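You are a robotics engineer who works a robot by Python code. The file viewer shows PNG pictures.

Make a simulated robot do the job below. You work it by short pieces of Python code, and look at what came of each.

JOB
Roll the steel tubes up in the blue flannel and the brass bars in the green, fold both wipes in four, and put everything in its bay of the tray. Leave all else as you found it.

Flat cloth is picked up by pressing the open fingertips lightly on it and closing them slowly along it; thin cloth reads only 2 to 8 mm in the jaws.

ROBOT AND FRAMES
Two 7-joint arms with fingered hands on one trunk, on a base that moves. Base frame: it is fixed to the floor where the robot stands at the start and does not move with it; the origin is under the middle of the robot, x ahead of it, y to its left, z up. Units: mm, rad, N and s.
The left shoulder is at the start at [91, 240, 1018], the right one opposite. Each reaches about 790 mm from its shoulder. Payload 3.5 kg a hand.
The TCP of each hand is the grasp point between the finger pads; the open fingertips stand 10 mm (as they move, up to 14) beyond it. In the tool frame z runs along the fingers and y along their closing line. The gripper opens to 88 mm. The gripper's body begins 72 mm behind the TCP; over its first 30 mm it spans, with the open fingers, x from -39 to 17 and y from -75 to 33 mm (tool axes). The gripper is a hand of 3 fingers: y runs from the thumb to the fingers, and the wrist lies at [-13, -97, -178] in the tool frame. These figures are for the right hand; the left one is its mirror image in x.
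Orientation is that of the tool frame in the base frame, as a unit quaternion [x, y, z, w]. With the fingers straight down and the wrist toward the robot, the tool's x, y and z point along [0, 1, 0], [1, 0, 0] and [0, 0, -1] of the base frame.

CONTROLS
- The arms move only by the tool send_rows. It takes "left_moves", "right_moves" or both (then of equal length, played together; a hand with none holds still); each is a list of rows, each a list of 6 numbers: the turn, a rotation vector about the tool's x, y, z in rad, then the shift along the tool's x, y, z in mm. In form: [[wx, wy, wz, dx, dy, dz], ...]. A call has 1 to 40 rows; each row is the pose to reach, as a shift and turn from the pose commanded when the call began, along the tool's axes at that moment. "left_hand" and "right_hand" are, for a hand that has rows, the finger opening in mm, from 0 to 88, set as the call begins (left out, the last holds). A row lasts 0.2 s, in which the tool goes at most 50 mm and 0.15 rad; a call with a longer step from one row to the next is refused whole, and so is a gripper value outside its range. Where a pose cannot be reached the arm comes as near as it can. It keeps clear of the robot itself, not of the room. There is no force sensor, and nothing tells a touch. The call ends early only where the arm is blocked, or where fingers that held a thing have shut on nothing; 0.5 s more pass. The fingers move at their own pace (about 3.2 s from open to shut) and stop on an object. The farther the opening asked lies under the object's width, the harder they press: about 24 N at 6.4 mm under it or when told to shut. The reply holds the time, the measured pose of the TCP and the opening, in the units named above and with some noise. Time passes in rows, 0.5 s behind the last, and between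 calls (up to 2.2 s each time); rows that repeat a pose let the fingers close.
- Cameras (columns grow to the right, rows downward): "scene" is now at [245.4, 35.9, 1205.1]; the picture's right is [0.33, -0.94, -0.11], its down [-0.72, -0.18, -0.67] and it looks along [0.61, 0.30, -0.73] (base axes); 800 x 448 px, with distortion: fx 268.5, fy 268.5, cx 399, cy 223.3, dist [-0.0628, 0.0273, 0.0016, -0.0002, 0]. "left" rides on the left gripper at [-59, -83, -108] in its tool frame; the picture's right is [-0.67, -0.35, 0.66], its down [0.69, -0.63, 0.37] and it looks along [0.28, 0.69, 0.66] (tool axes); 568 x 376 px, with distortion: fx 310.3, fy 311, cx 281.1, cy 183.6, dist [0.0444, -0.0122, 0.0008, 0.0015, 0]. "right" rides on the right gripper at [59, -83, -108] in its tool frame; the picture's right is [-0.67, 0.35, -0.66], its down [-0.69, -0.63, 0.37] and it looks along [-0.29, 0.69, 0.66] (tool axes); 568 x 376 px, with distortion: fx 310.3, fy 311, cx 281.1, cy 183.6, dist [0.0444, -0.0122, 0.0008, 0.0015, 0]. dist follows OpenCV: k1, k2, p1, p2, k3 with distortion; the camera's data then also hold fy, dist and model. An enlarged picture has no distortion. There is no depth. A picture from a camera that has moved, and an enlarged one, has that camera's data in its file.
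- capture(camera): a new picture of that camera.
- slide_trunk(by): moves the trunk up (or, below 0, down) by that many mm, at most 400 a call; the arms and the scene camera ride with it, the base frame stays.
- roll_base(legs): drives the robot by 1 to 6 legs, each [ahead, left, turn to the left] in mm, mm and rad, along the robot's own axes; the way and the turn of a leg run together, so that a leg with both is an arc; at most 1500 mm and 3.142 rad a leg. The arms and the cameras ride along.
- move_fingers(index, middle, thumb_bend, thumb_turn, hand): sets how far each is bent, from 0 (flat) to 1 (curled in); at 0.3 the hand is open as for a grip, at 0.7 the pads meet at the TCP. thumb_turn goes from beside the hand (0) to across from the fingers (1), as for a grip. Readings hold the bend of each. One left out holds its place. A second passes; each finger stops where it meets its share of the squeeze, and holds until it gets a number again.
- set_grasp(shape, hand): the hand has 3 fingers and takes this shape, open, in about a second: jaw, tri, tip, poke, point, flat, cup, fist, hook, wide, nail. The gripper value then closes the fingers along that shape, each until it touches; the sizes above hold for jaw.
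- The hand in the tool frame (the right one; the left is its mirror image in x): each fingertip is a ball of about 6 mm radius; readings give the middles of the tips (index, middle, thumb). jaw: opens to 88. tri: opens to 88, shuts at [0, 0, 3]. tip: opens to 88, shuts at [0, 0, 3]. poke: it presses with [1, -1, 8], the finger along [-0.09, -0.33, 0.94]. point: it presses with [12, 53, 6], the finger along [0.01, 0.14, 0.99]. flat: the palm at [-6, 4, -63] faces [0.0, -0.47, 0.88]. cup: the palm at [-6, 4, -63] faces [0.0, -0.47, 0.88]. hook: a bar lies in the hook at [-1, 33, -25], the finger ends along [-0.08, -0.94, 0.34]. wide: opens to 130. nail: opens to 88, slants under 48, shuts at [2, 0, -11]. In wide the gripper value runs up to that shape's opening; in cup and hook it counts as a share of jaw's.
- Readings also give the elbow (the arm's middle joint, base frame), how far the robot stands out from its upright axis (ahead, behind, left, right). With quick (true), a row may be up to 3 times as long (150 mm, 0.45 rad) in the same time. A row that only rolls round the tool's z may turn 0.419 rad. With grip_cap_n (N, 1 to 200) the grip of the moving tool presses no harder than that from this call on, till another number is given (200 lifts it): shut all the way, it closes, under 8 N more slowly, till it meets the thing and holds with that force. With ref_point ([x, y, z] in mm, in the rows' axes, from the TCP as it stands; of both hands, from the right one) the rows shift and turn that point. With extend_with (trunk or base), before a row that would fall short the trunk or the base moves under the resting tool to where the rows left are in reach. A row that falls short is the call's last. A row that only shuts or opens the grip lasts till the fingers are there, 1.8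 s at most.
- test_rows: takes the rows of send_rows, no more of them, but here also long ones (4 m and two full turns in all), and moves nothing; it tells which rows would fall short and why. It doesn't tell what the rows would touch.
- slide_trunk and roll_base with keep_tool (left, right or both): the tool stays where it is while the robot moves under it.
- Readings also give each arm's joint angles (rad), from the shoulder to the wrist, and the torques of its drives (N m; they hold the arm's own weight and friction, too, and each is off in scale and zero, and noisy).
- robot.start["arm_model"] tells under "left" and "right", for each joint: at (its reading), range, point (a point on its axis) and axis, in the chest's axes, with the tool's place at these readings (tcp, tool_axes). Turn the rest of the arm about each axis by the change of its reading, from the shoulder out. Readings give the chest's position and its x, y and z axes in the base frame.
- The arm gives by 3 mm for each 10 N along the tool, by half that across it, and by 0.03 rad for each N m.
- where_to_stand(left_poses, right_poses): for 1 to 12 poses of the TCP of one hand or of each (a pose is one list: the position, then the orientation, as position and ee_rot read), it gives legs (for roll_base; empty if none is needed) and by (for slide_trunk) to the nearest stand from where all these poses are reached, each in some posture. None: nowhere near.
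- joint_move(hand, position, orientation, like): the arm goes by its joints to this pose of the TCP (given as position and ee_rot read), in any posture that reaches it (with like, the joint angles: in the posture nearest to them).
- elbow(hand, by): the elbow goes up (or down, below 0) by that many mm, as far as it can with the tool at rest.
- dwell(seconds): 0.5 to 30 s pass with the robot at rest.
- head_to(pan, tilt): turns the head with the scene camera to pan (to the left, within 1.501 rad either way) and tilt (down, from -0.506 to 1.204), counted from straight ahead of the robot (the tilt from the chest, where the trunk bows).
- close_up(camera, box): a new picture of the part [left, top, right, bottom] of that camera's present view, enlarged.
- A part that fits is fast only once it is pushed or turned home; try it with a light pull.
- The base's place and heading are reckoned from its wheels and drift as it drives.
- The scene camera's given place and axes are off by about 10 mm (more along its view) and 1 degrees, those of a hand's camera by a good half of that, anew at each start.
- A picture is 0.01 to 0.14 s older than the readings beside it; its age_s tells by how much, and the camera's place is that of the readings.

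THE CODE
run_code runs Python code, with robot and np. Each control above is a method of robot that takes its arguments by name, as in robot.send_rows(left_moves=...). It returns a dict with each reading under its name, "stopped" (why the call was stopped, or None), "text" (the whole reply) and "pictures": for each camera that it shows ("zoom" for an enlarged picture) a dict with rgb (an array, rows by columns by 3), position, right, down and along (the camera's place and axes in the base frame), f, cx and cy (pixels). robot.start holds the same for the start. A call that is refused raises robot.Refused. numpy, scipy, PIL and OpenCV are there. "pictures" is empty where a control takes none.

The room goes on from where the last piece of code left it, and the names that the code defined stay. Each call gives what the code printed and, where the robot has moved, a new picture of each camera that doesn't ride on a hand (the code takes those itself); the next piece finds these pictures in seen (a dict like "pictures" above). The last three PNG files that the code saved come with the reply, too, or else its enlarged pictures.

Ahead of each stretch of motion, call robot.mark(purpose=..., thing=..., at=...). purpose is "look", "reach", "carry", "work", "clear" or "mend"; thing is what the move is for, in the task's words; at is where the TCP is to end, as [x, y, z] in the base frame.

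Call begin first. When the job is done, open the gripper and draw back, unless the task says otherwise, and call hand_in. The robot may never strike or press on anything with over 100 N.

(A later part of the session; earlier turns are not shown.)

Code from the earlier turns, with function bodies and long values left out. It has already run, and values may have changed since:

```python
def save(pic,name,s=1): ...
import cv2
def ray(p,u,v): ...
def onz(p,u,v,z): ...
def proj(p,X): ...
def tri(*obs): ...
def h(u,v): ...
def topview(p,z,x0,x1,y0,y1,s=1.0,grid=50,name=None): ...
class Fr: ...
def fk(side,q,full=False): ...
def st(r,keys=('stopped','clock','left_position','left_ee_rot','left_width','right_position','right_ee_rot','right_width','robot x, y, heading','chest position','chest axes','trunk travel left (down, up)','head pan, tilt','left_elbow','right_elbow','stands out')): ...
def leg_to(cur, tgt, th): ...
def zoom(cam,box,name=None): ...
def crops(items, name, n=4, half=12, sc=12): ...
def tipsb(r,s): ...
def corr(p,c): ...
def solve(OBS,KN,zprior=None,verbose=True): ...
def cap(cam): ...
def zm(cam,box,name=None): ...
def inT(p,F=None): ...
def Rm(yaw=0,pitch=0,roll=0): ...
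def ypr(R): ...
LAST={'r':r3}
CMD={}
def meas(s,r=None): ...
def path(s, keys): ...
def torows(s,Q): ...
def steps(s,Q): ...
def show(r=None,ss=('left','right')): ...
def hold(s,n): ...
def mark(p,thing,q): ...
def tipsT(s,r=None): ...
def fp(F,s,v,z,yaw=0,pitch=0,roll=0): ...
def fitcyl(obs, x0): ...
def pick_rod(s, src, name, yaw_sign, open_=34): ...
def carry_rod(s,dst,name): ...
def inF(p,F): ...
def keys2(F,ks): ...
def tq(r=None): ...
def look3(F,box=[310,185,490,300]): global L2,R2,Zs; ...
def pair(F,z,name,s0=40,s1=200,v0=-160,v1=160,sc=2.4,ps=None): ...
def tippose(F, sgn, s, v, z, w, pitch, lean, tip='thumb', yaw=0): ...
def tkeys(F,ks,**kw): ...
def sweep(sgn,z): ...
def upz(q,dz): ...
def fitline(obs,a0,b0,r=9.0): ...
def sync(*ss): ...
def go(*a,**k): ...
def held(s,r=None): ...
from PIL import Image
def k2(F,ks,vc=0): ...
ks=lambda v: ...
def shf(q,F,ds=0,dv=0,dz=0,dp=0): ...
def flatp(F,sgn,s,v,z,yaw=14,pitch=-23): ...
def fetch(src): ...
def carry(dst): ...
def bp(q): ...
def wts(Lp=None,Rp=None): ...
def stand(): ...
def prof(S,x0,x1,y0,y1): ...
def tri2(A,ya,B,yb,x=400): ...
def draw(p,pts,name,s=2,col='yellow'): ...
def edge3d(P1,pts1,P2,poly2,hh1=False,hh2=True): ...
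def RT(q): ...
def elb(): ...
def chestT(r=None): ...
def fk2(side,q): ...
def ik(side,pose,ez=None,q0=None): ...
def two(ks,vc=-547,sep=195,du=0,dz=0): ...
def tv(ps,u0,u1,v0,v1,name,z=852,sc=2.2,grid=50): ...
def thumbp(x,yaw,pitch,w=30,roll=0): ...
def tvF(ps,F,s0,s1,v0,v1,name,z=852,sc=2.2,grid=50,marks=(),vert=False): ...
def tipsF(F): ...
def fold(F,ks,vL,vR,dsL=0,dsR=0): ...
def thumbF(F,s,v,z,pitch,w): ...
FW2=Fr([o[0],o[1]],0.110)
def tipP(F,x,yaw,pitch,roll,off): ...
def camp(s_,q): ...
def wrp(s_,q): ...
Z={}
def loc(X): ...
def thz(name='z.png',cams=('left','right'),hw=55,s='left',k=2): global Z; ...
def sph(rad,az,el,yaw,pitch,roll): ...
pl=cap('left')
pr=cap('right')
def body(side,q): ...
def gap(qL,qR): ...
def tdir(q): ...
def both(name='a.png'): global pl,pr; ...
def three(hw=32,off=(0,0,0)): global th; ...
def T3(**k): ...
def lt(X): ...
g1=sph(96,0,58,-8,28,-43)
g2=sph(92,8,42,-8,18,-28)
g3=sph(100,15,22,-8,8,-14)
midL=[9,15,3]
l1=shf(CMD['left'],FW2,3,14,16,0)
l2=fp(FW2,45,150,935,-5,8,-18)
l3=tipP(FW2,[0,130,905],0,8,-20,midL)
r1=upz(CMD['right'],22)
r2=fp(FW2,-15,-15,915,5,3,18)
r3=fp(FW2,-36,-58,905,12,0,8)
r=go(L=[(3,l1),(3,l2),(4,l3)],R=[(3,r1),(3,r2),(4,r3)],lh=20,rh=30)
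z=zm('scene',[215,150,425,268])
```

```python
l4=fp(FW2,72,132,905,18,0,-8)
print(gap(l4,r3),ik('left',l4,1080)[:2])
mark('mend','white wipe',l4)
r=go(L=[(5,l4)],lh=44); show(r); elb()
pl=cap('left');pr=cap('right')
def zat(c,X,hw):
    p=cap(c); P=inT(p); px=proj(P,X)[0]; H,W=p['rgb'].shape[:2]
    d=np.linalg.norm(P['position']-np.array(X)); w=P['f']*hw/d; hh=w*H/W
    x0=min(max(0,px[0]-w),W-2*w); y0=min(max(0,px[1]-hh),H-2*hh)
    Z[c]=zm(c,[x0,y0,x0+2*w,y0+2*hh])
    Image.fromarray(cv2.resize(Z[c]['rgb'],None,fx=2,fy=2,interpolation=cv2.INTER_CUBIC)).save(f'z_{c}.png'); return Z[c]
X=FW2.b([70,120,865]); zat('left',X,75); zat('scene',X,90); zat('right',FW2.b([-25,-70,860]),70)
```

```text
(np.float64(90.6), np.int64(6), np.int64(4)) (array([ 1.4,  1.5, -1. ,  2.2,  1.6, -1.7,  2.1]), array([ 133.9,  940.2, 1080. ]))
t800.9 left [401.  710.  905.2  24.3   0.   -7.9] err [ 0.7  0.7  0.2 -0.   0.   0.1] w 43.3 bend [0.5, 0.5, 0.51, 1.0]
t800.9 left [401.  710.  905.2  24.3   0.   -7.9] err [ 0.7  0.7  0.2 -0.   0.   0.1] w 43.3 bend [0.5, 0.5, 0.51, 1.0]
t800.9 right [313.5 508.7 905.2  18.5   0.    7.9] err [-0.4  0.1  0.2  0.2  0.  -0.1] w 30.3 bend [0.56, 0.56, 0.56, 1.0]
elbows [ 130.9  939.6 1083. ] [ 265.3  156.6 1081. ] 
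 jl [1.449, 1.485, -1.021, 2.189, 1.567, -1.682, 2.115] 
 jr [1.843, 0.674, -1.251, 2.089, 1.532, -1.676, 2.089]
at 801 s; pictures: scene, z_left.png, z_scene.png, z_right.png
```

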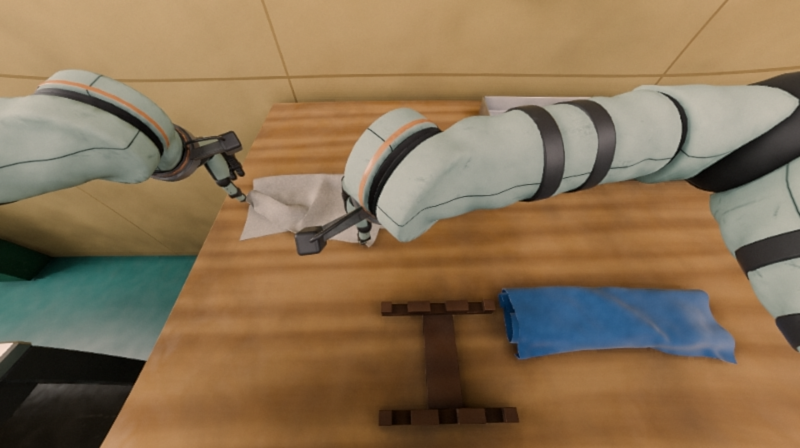

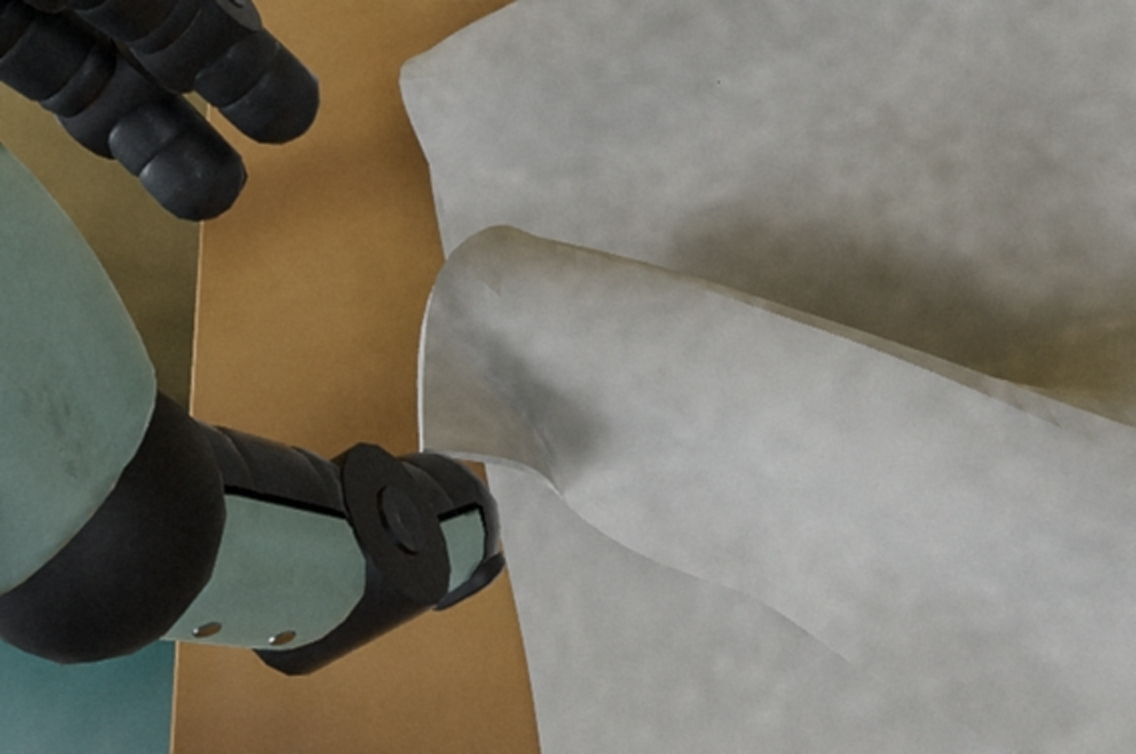

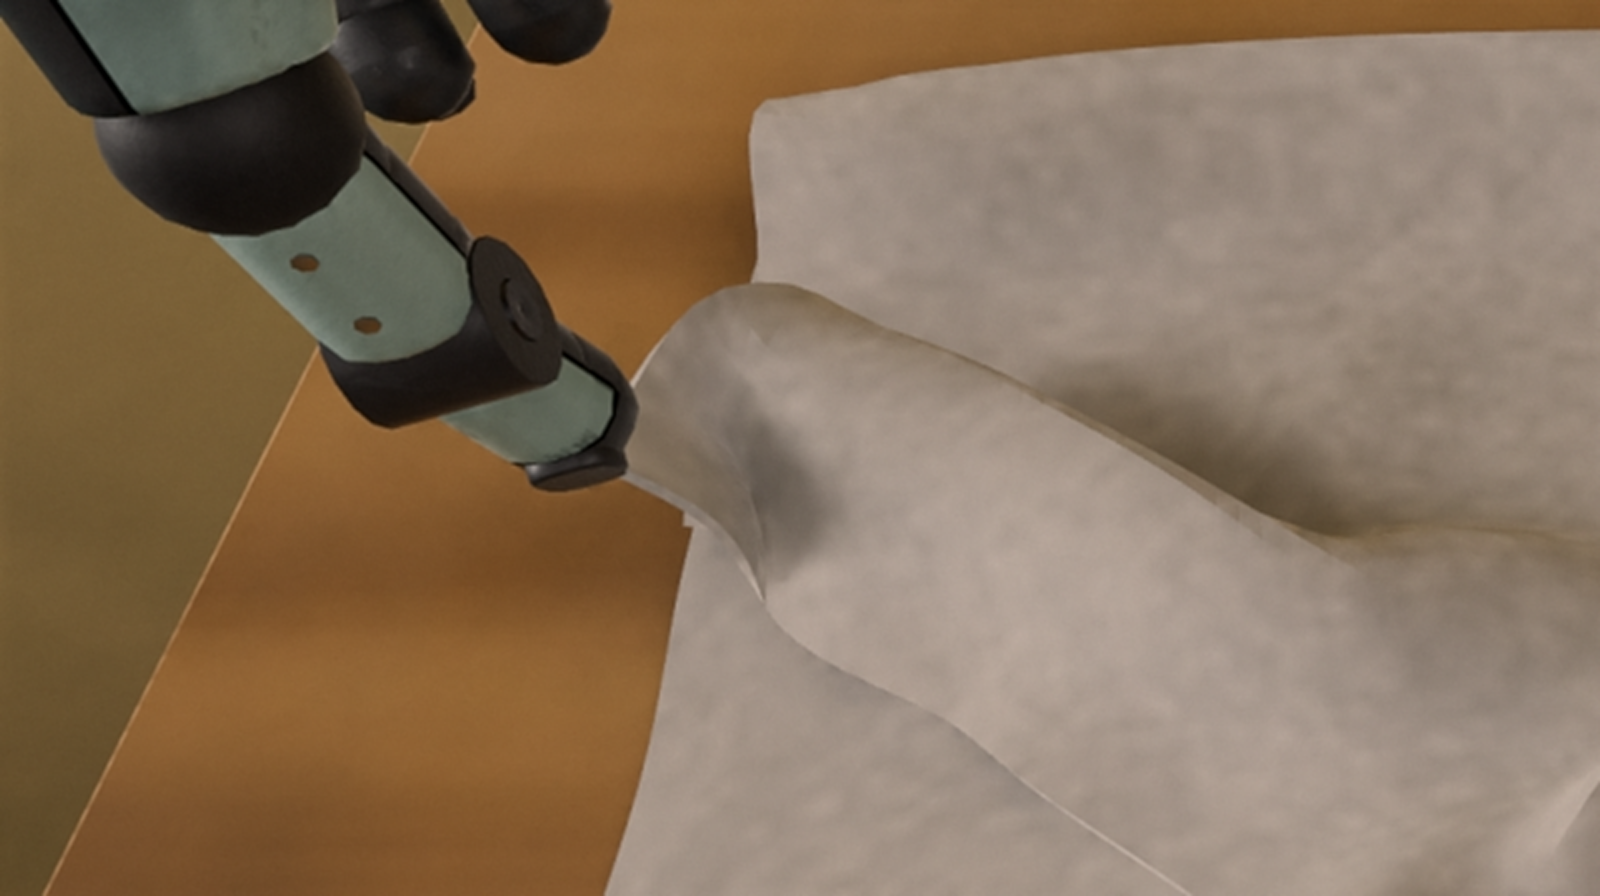

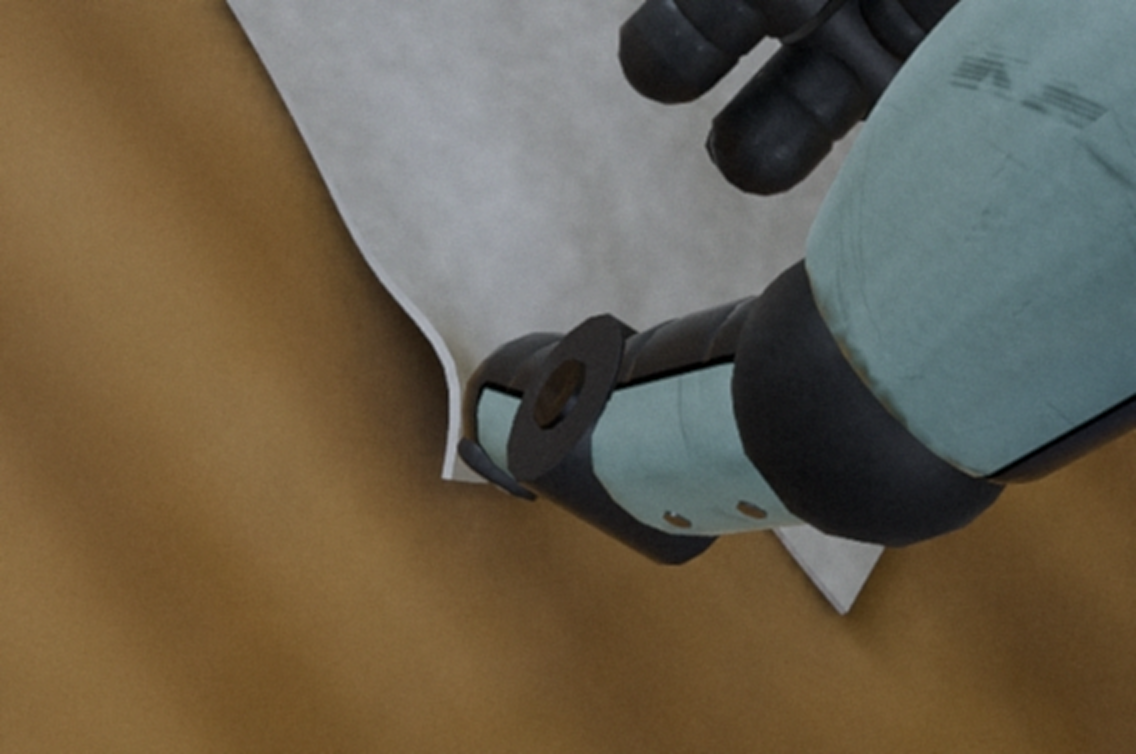

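```python
PL=inT(Z['left']);PR=inT(Z['right']);PS=inT(Z['scene'])
for k,o in {'A':dict(l=(420,452),s=(620,468)),'B':dict(l=(480,230),s=(735,288)),'V':dict(l=(562,492),s=(765,600)),'crease':dict(l=(402,70),s=(755,108))}.items():
    X,e=T3(**o); print(k,e,FW2.t(X))
print('Rcorner',[FW2.t(onz(PR,445/2,478/2,z)) for z in (852,860)],'bot',FW2.t(onz(PR,845/2,613/2,852)),'wave',[FW2.t(onz(PR,432/2,335/2,z)) for z in (855,862,870)])
print(FW2.t(PL['position']),FW2.t(PS['position']),FW2.t(PR['position']))
zr=Z['right']
zat('right',FW2.b([70,120,865]),90); zat('scene',FW2.b([-25,-70,860]),80)
```

```text
A [1.7, 1.7] [ 65.  137.5 872. ]
B [1.7, 1.7] [ 91.3 128.2 870.1]
V [0.2, 0.2] [ 61.5 129.2 853.2]
crease [0.4, 0.4] [130.1 139.5 858.9]
Rcorner [array([-40.8, -67.9, 852. ]), array([-45.3, -66.6, 860. ])] bot [ -11.9 -118.9  852. ] wave [array([-31.3, -54.9, 855. ]), array([-35.6, -54.3, 862. ]), array([-40.6, -53.5, 870. ])]
[   5.3   62.9 1022. ] [-257.3  -90.  1216.4] [-137.   -38.4 1024.9]
at 801 s; pictures: z_right.png, z_scene.png
```

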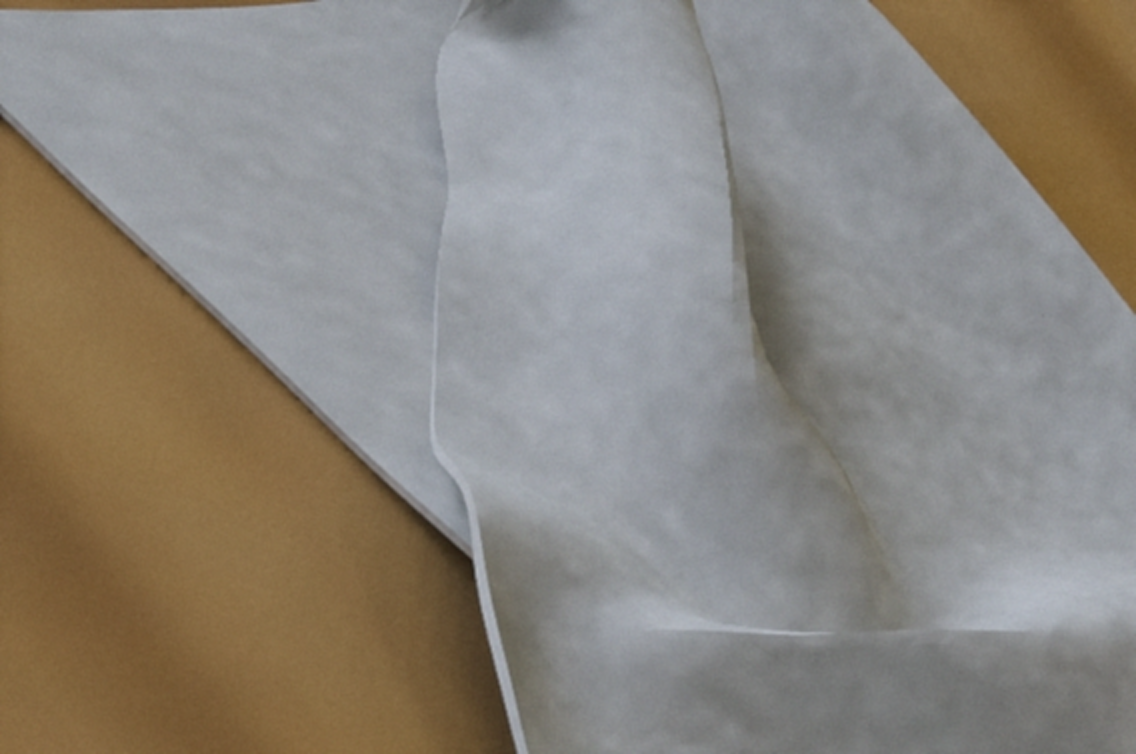

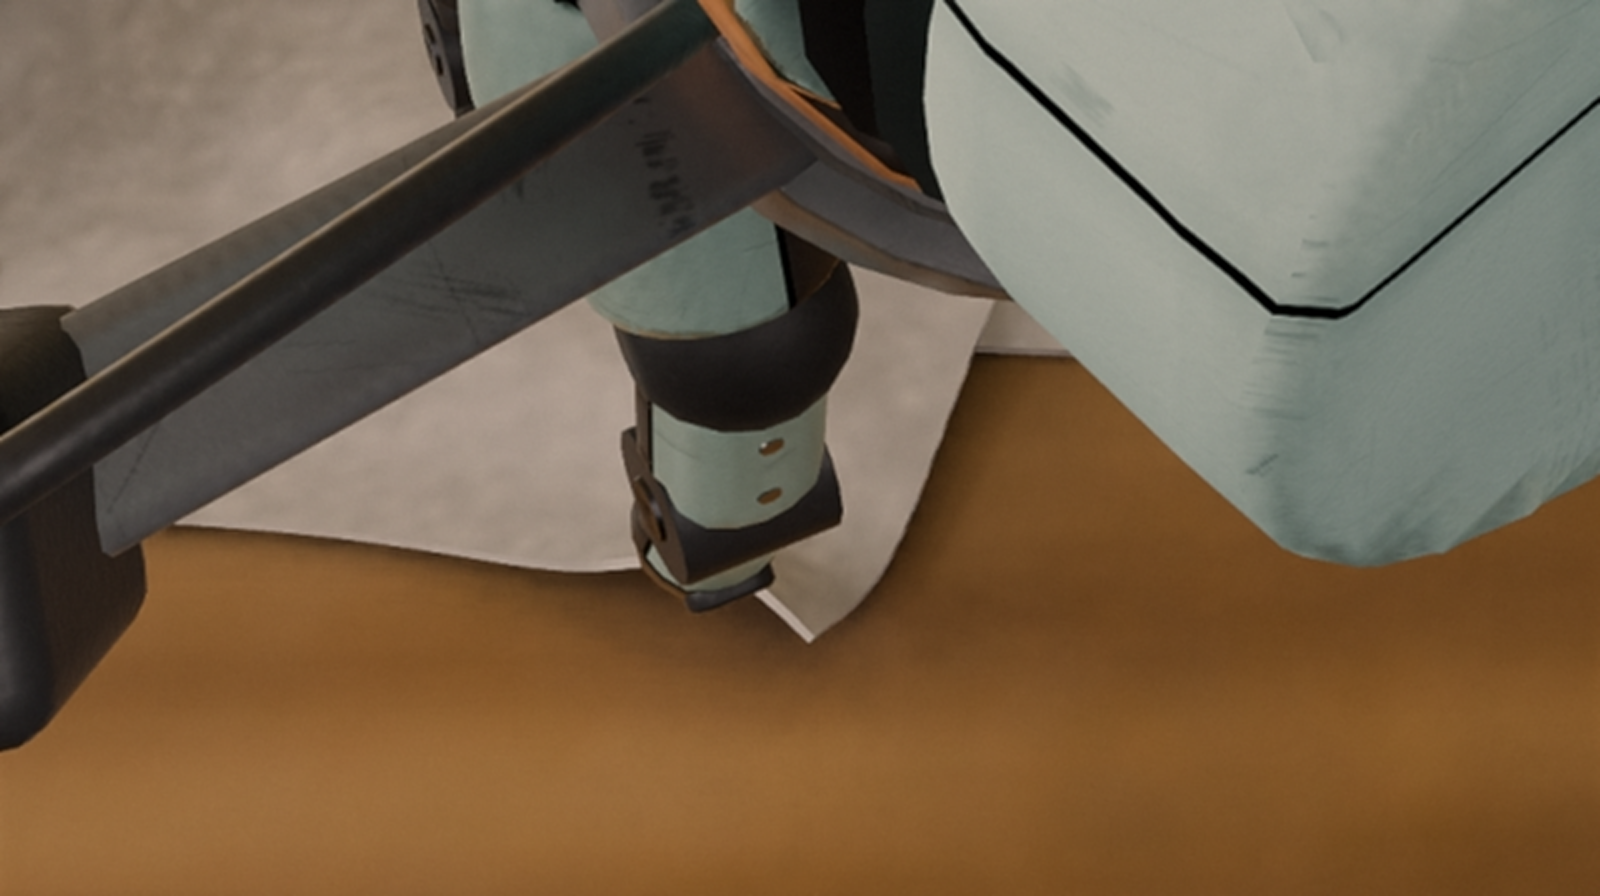

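```python
pL=fp(FW2,67,131.5,876,-62,0,0); 
n=np.array([np.cos(np.radians(13)),np.sin(np.radians(13))])
c=np.array([-31.5,-45])+n*7
pR=fp(FW2,c[0],c[1],859.2,13,0,0)
print(ik('left',pL,1060)[:2],ik('right',pR,1060)[:2],gap(pL,pR))
l5=fp(FW2,68,132,897,-52,0,-2)
mark('mend','white wipe',pL)
r=go(L=[(14,l5),(4,upz(pL,8))],R=[(14,upz(pR,22)),(4,upz(pR,8))],lh=28,rh=24); show(r); elb()
def mk(c,F=FW2,hw=60):
    s=c; X=np.mean(tipsT(s),0)-[0,0,6]; z=zat(c,X,hw); P=inT(z)
    im=cv2.resize(z['rgb'],None,fx=2,fy=2,interpolation=cv2.INTER_CUBIC)
    for t in tipsT(s):
        t=np.array(t); t[2]=853; q=proj(P,t)[0]; r_=P['f']*6/np.linalg.norm(P['position']-t)
        cv2.circle(im,(int(q[0]*2),int(q[1]*2)),int(r_*2),(0,255,255),1)
    Image.fromarray(im).save(f'z_{c}.png')
mk('left');mk('right'); zat('scene',FW2.b([70,120,865]),90)
```

```text
(array([ 1.2,  1.5, -0.9,  1.9,  2.1, -1.1, -0.1]), array([ 112. ,  954.4, 1060. ])) (array([ 1.8,  0.5, -1.4,  2. ,  1.5, -1.7,  2.1]), array([ 272.5,  196.2, 1060. ])) (np.float64(119.9), np.int64(1), np.int64(1))
t805.5 left [395.3 708.8 884.4 -55.8   0.    0. ] err [-0.1  0.5  0.4 -0.1  0.   0. ] w 27.8 bend [0.57, 0.57, 0.58, 1.0]
t805.5 right [323.7 524.5 867.5  19.3  -0.2   0.1] err [ 0.3  0.2  0.3 -0.  -0.2  0.1] w 25.5 bend [0.59, 0.6, 0.58, 1.0]
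t805.5 left [395.3 708.8 884.4 -55.8   0.    0. ] err [-0.1  0.5  0.4 -0.1  0.   0. ] w 27.8 bend [0.57, 0.57, 0.58, 1.0]
t805.5 right [323.7 524.5 867.5  19.3  -0.2   0.1] err [ 0.3  0.2  0.3 -0.  -0.2  0.1] w 25.5 bend [0.59, 0.6, 0.58, 1.0]
elbows [ 108.7  955.2 1057. ] [ 270.4  194.9 1071. ] 
 jl [1.164, 1.508, -0.785, 1.888, 2.142, -1.145, -0.03] 
 jr [1.857, 0.545, -1.354, 1.977, 1.482, -1.733, 2.079]
at 806 s; pictures: scene, z_left.png, z_right.png, z_scene.png
```

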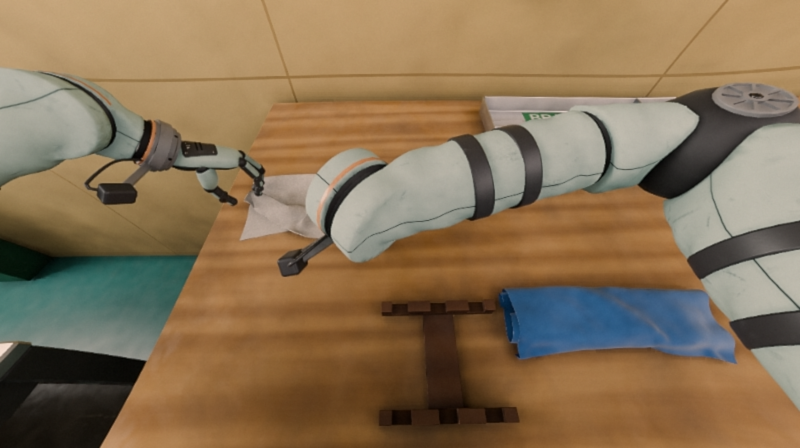

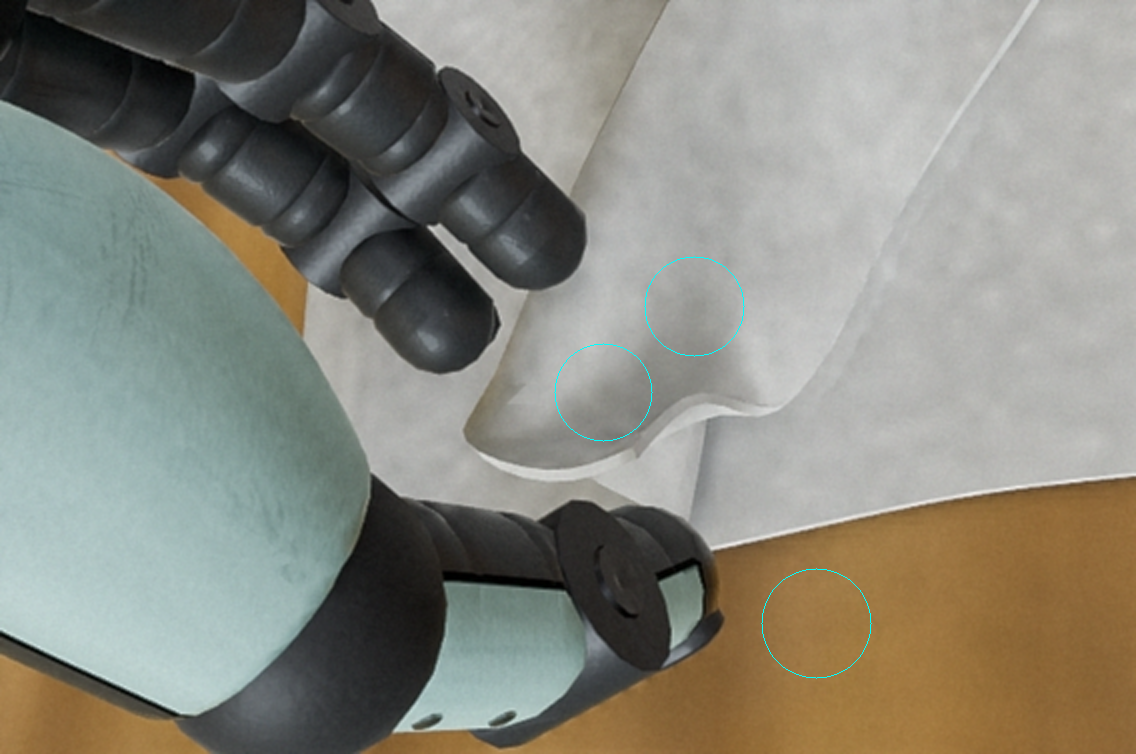

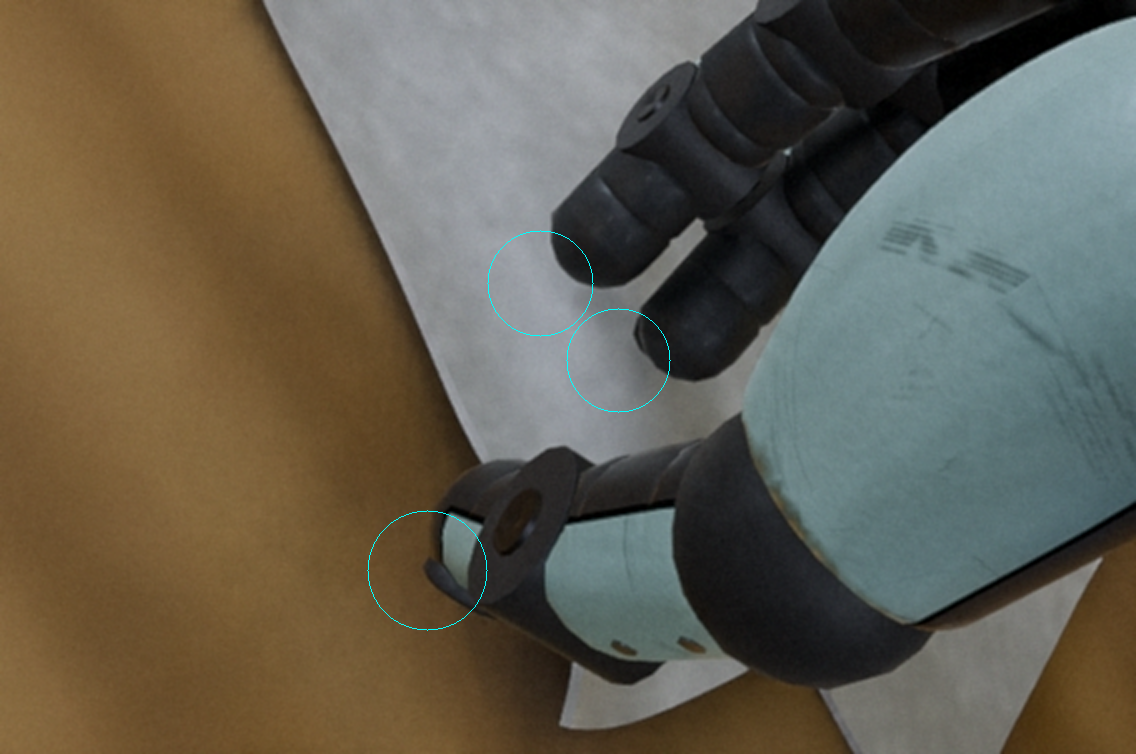

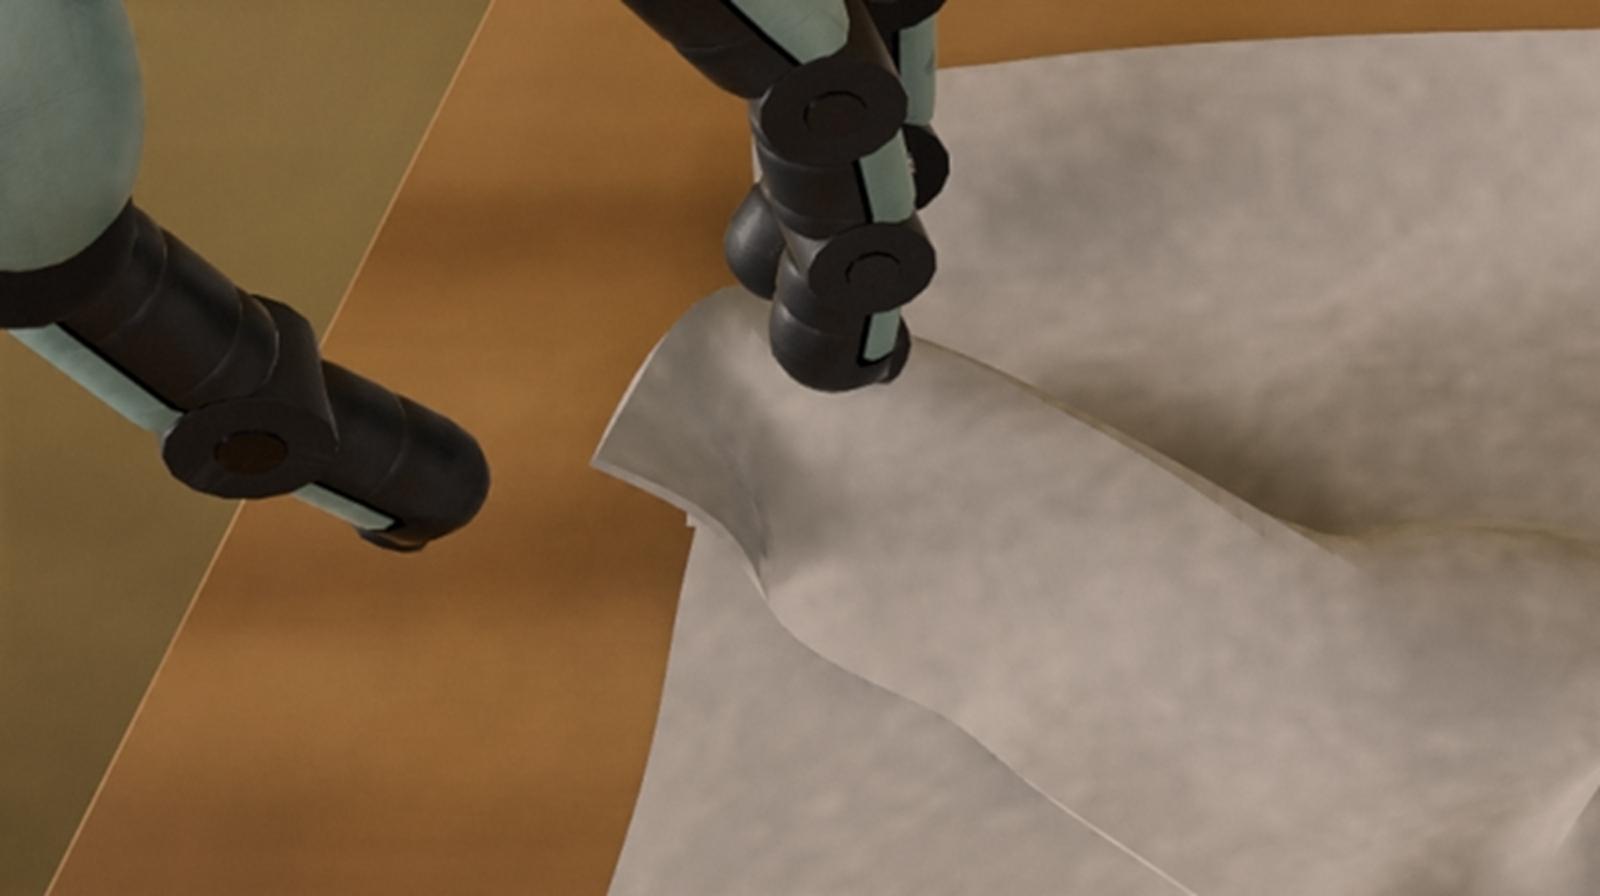

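```python
PL=inT(Z['left']);PS=inT(Z['scene'])
for k,o in {'A':dict(l=(637,452),s=(595,463)),'B':dict(l=(468,435),s=(735,288)),'V':dict(l=(775,408),s=(765,600))}.items():
    X,e=T3(**o); print(k,e,FW2.t(X))
print(tipsF(FW2))
```

```text
A [0.4, 0.4] [ 62.6 136.  876.1]
B [0.3, 0.3] [ 88.5 128.6 872.6]
V [0.3, 0.3] [ 59.1 127.4 856.4]
[array([ 71.7, 111.7, 882. ]), array([ 85.5, 119.2, 880.8]), array([ 58.3, 149.1, 881.8]), array([ -8.4, -35.2, 865. ]), array([ -5.6, -47.8, 863.9]), array([-42.6, -47.7, 865.5])]
at 806 s; pictures: none, as the robot has not moved
```

```python
pL=fp(FW2,68.5,132.5,872.8,-62,0,0)
pR2=shf(pR,FW2,7*n[0],7*n[1],0,0)
mark('mend','white wipe',pL)
go(L=[(3,pL)],R=[(3,pR)]); show()
r=go(L=[(5,pL),(2,pL)],R=[(5,pR2),(2,pR2)],lh=0,rh=0,grip_cap_n=8); show(r); print(held('left'),held('right'))
zat('left',np.mean(tipsT('left'),0),50);zat('right',np.mean(tipsT('right'),0),50); zat('scene',FW2.b([70,120,865]),90)
```

```text
t806.6 left [396.3 709.5 872.9 -55.8   0.    0. ] err [-0.5  0.1  0.1 -0.1  0.   0. ] w 27.8 bend [0.57, 0.57, 0.58, 1.0]
t806.6 right [323.2 524.1 860.6  19.3  -0.4   0.2] err [-0.3 -0.2  1.4 -0.  -0.4  0.2] w 25.9 bend [0.59, 0.6, 0.58, 1.0]
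t806.6 left [396.3 709.5 872.9 -55.8   0.    0. ] err [-0.5  0.1  0.1 -0.1  0.   0. ] w 27.8 bend [0.57, 0.57, 0.58, 1.0]
t806.6 right [323.2 524.1 860.6  19.3  -0.4   0.2] err [-0.3 -0.2  1.4 -0.  -0.4  0.2] w 25.9 bend [0.59, 0.6, 0.58, 1.0]
t809.9 left [396.2 709.6 873.1 -55.8   0.    0. ] err [-0.6  0.2  0.3 -0.1  0.   0. ] w 0.0 bend [0.72, 0.71, 0.32, 1.0]
t809.9 right [329.6 526.5 861.4  19.3  -0.2   0.2] err [-0.5 -0.2  2.2 -0.  -0.2  0.2] w 0.0 bend [0.7, 0.71, 0.7, 1.0]
t809.9 left [396.2 709.6 873.1 -55.8   0.    0. ] err [-0.6  0.2  0.3 -0.1  0.   0. ] w 0.0 bend [0.72, 0.71, 0.32, 1.0]
t809.9 right [329.6 526.5 861.4  19.3  -0.2   0.2] err [-0.5 -0.2  2.2 -0.  -0.2  0.2] w 0.0 bend [0.7, 0.71, 0.7, 1.0]
-2.7 11.0
at 810 s; pictures: scene, z_left.png, z_right.png, z_scene.png
```

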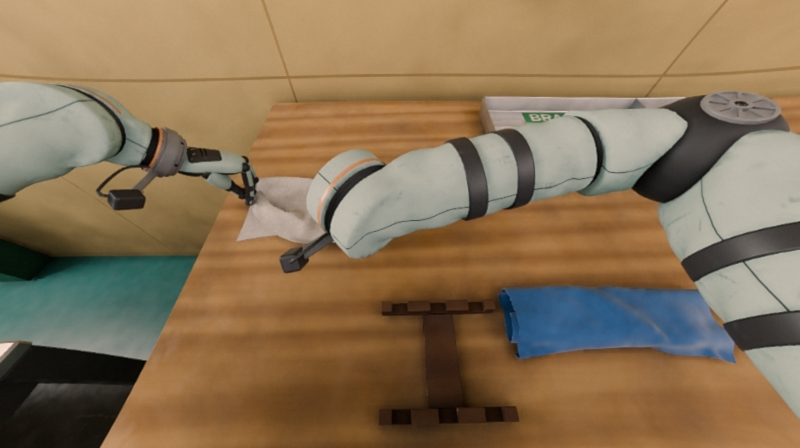

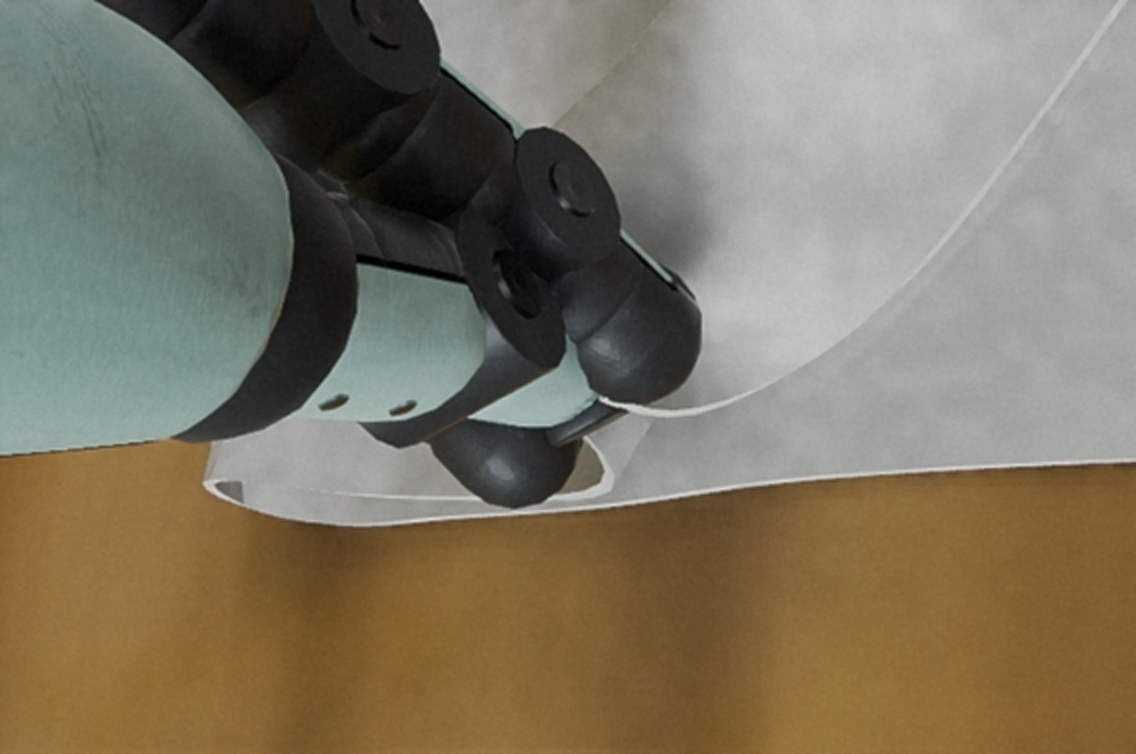

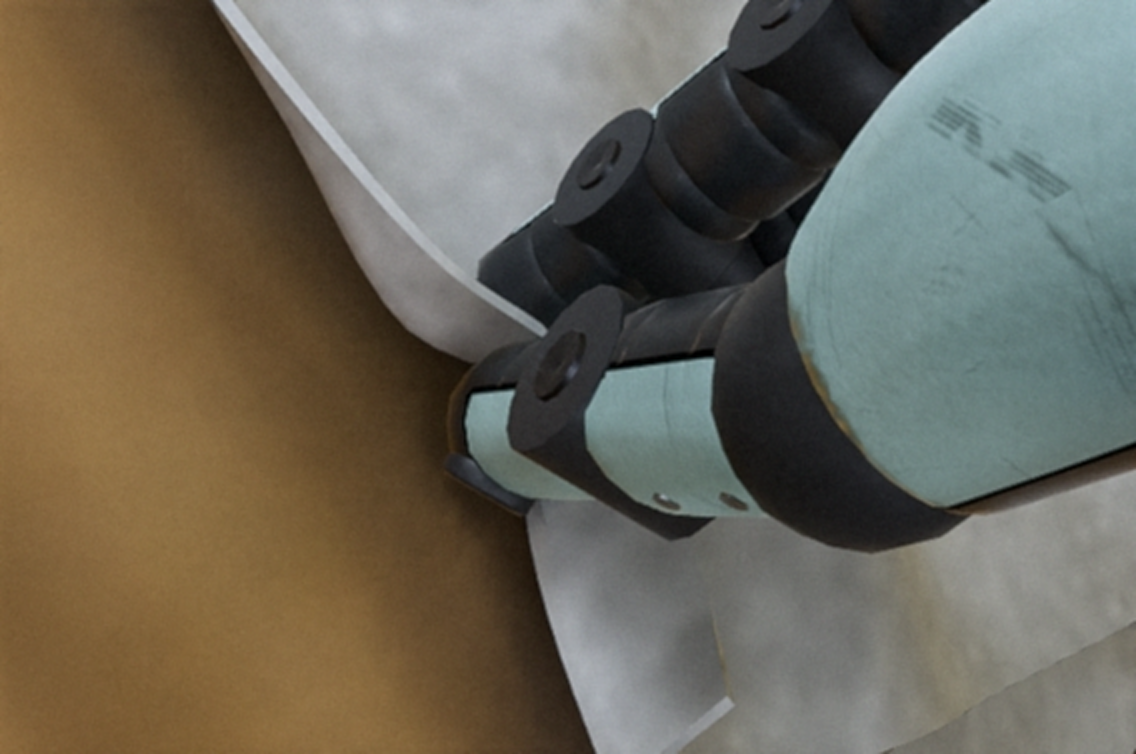

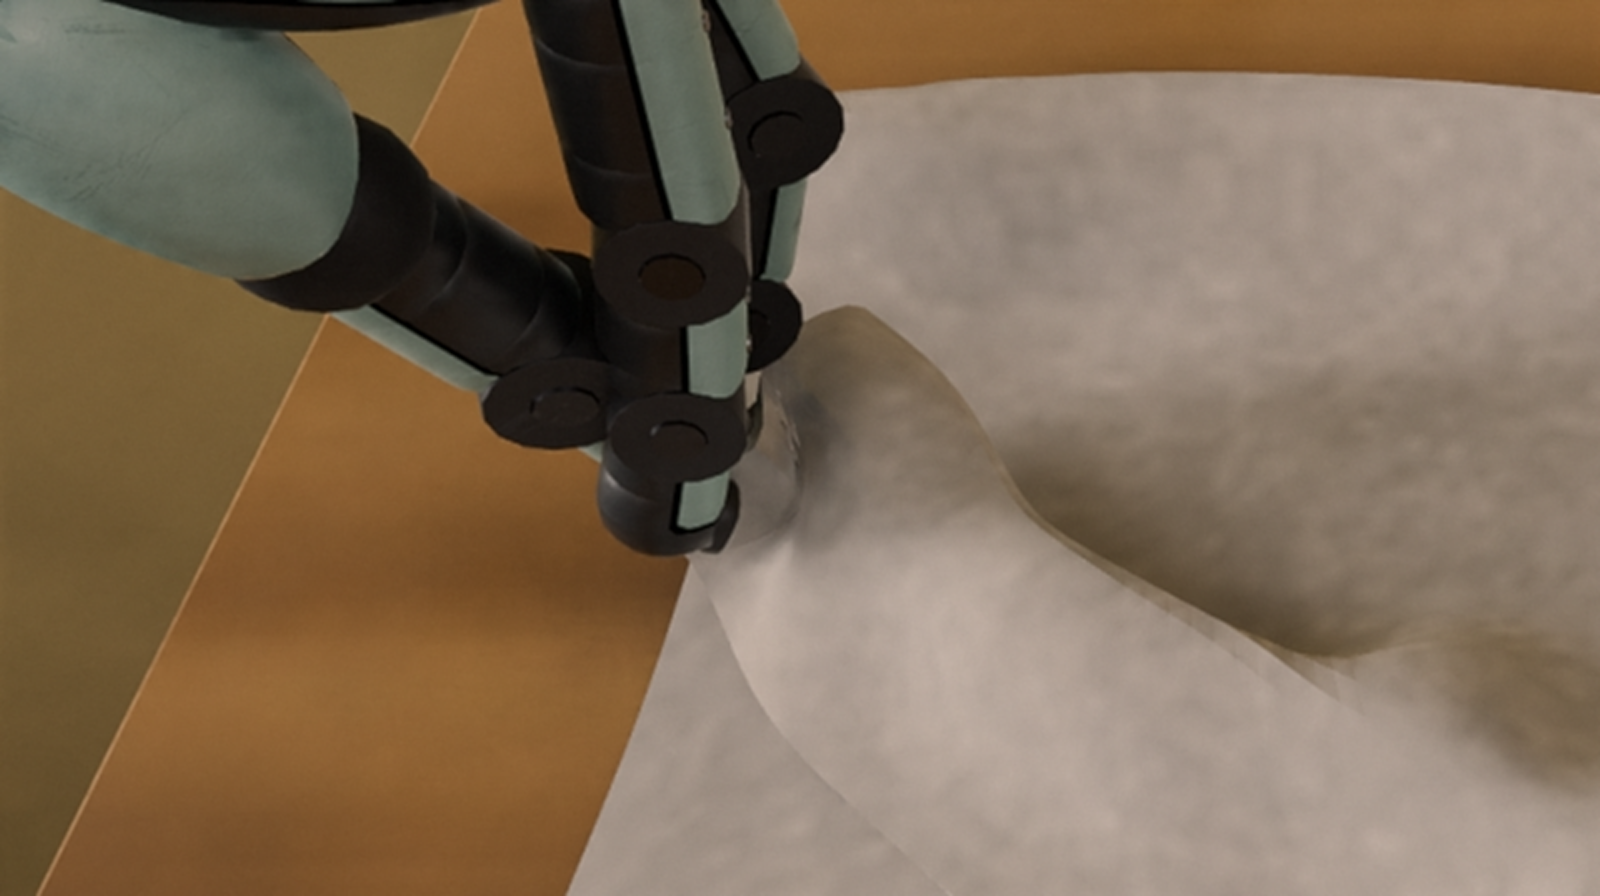

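```python
print(LAST['r']['left_fingertips'],LAST['r']['right_fingertips']); print(LAST['r']['text'])
both()
z=zm('scene',[215,150,425,268]);Image.fromarray(z['rgb']).resize((1600,896),Image.BICUBIC).save('b.png')
zat('left',np.mean(tipsT('left'),0),28)
```

```text
[[-5.3, -1.5, 1.6], [9.6, 1.4, 4.0], [1.0, 2.6, 3.0]] [[4.7, 0.7, 3.2], [-8.3, 0.4, 4.1], [-0.2, -10.4, 4.4]]
clock: 809.9
left_position: [656.4, 1037.4, 873.1]
left_ee_rot: [0.898, 0.44, 0.0, 0.0]
left_width: 0.0
left_shape: jaw
left_bend: [0.72, 0.71, 0.32, 1.0]
left_fingertips: [[-5.3, -1.5, 1.6], [9.6, 1.4, 4.0], [1.0, 2.6, 3.0]]
left_joint angles: [1.141, 1.496, -0.789, 1.881, 2.119, -1.124, -0.047]
left_joint torques: [6.26, 6.67, 8.14, 0.37, 0.16, 0.36, 0.14]
left_elbow: [307.0, 1182.0, 1051.0]
right_position: [649.7, 842.6, 861.4]
right_ee_rot: [0.444, 0.896, 0.002, -0.001]
right_width: 0.0
right_shape: jaw
right_bend: [0.7, 0.71, 0.7, 1.0]
right_fingertips: [[4.7, 0.7, 3.2], [-8.3, 0.4, 4.1], [-0.2, -10.4, 4.4]]
right_joint angles: [1.84, 0.534, -1.358, 1.95, 1.459, -1.716, 2.054]
right_joint torques: [10.54, 2.56, 4.83, -0.26, -0.03, 0.05, 0.09]
right_elbow: [696.0, 510.0, 1065.0]
left joints allow a turn about the tool's z of: [1.222, -1.92]
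right joints allow a turn about the tool's z of: [0.873, -2.618]
trunk travel left (down, up): [-131.0, 324.0]
robot x, y, heading: [222.9, 625.8, 0.296]
stands out: [570.0, 260.0, 580.0, 320.0]
chest position: [277.0, 641.7, 1044.4]
chest axes: [[0.918, 0.2844, -0.2765], [-0.2963, 0.9551, -0.0013], [0.2637, 0.0831, 0.961]]
head pan, tilt: [0.0, 0.66]
at 810 s; pictures: a.png, b.png, z_left.png
```

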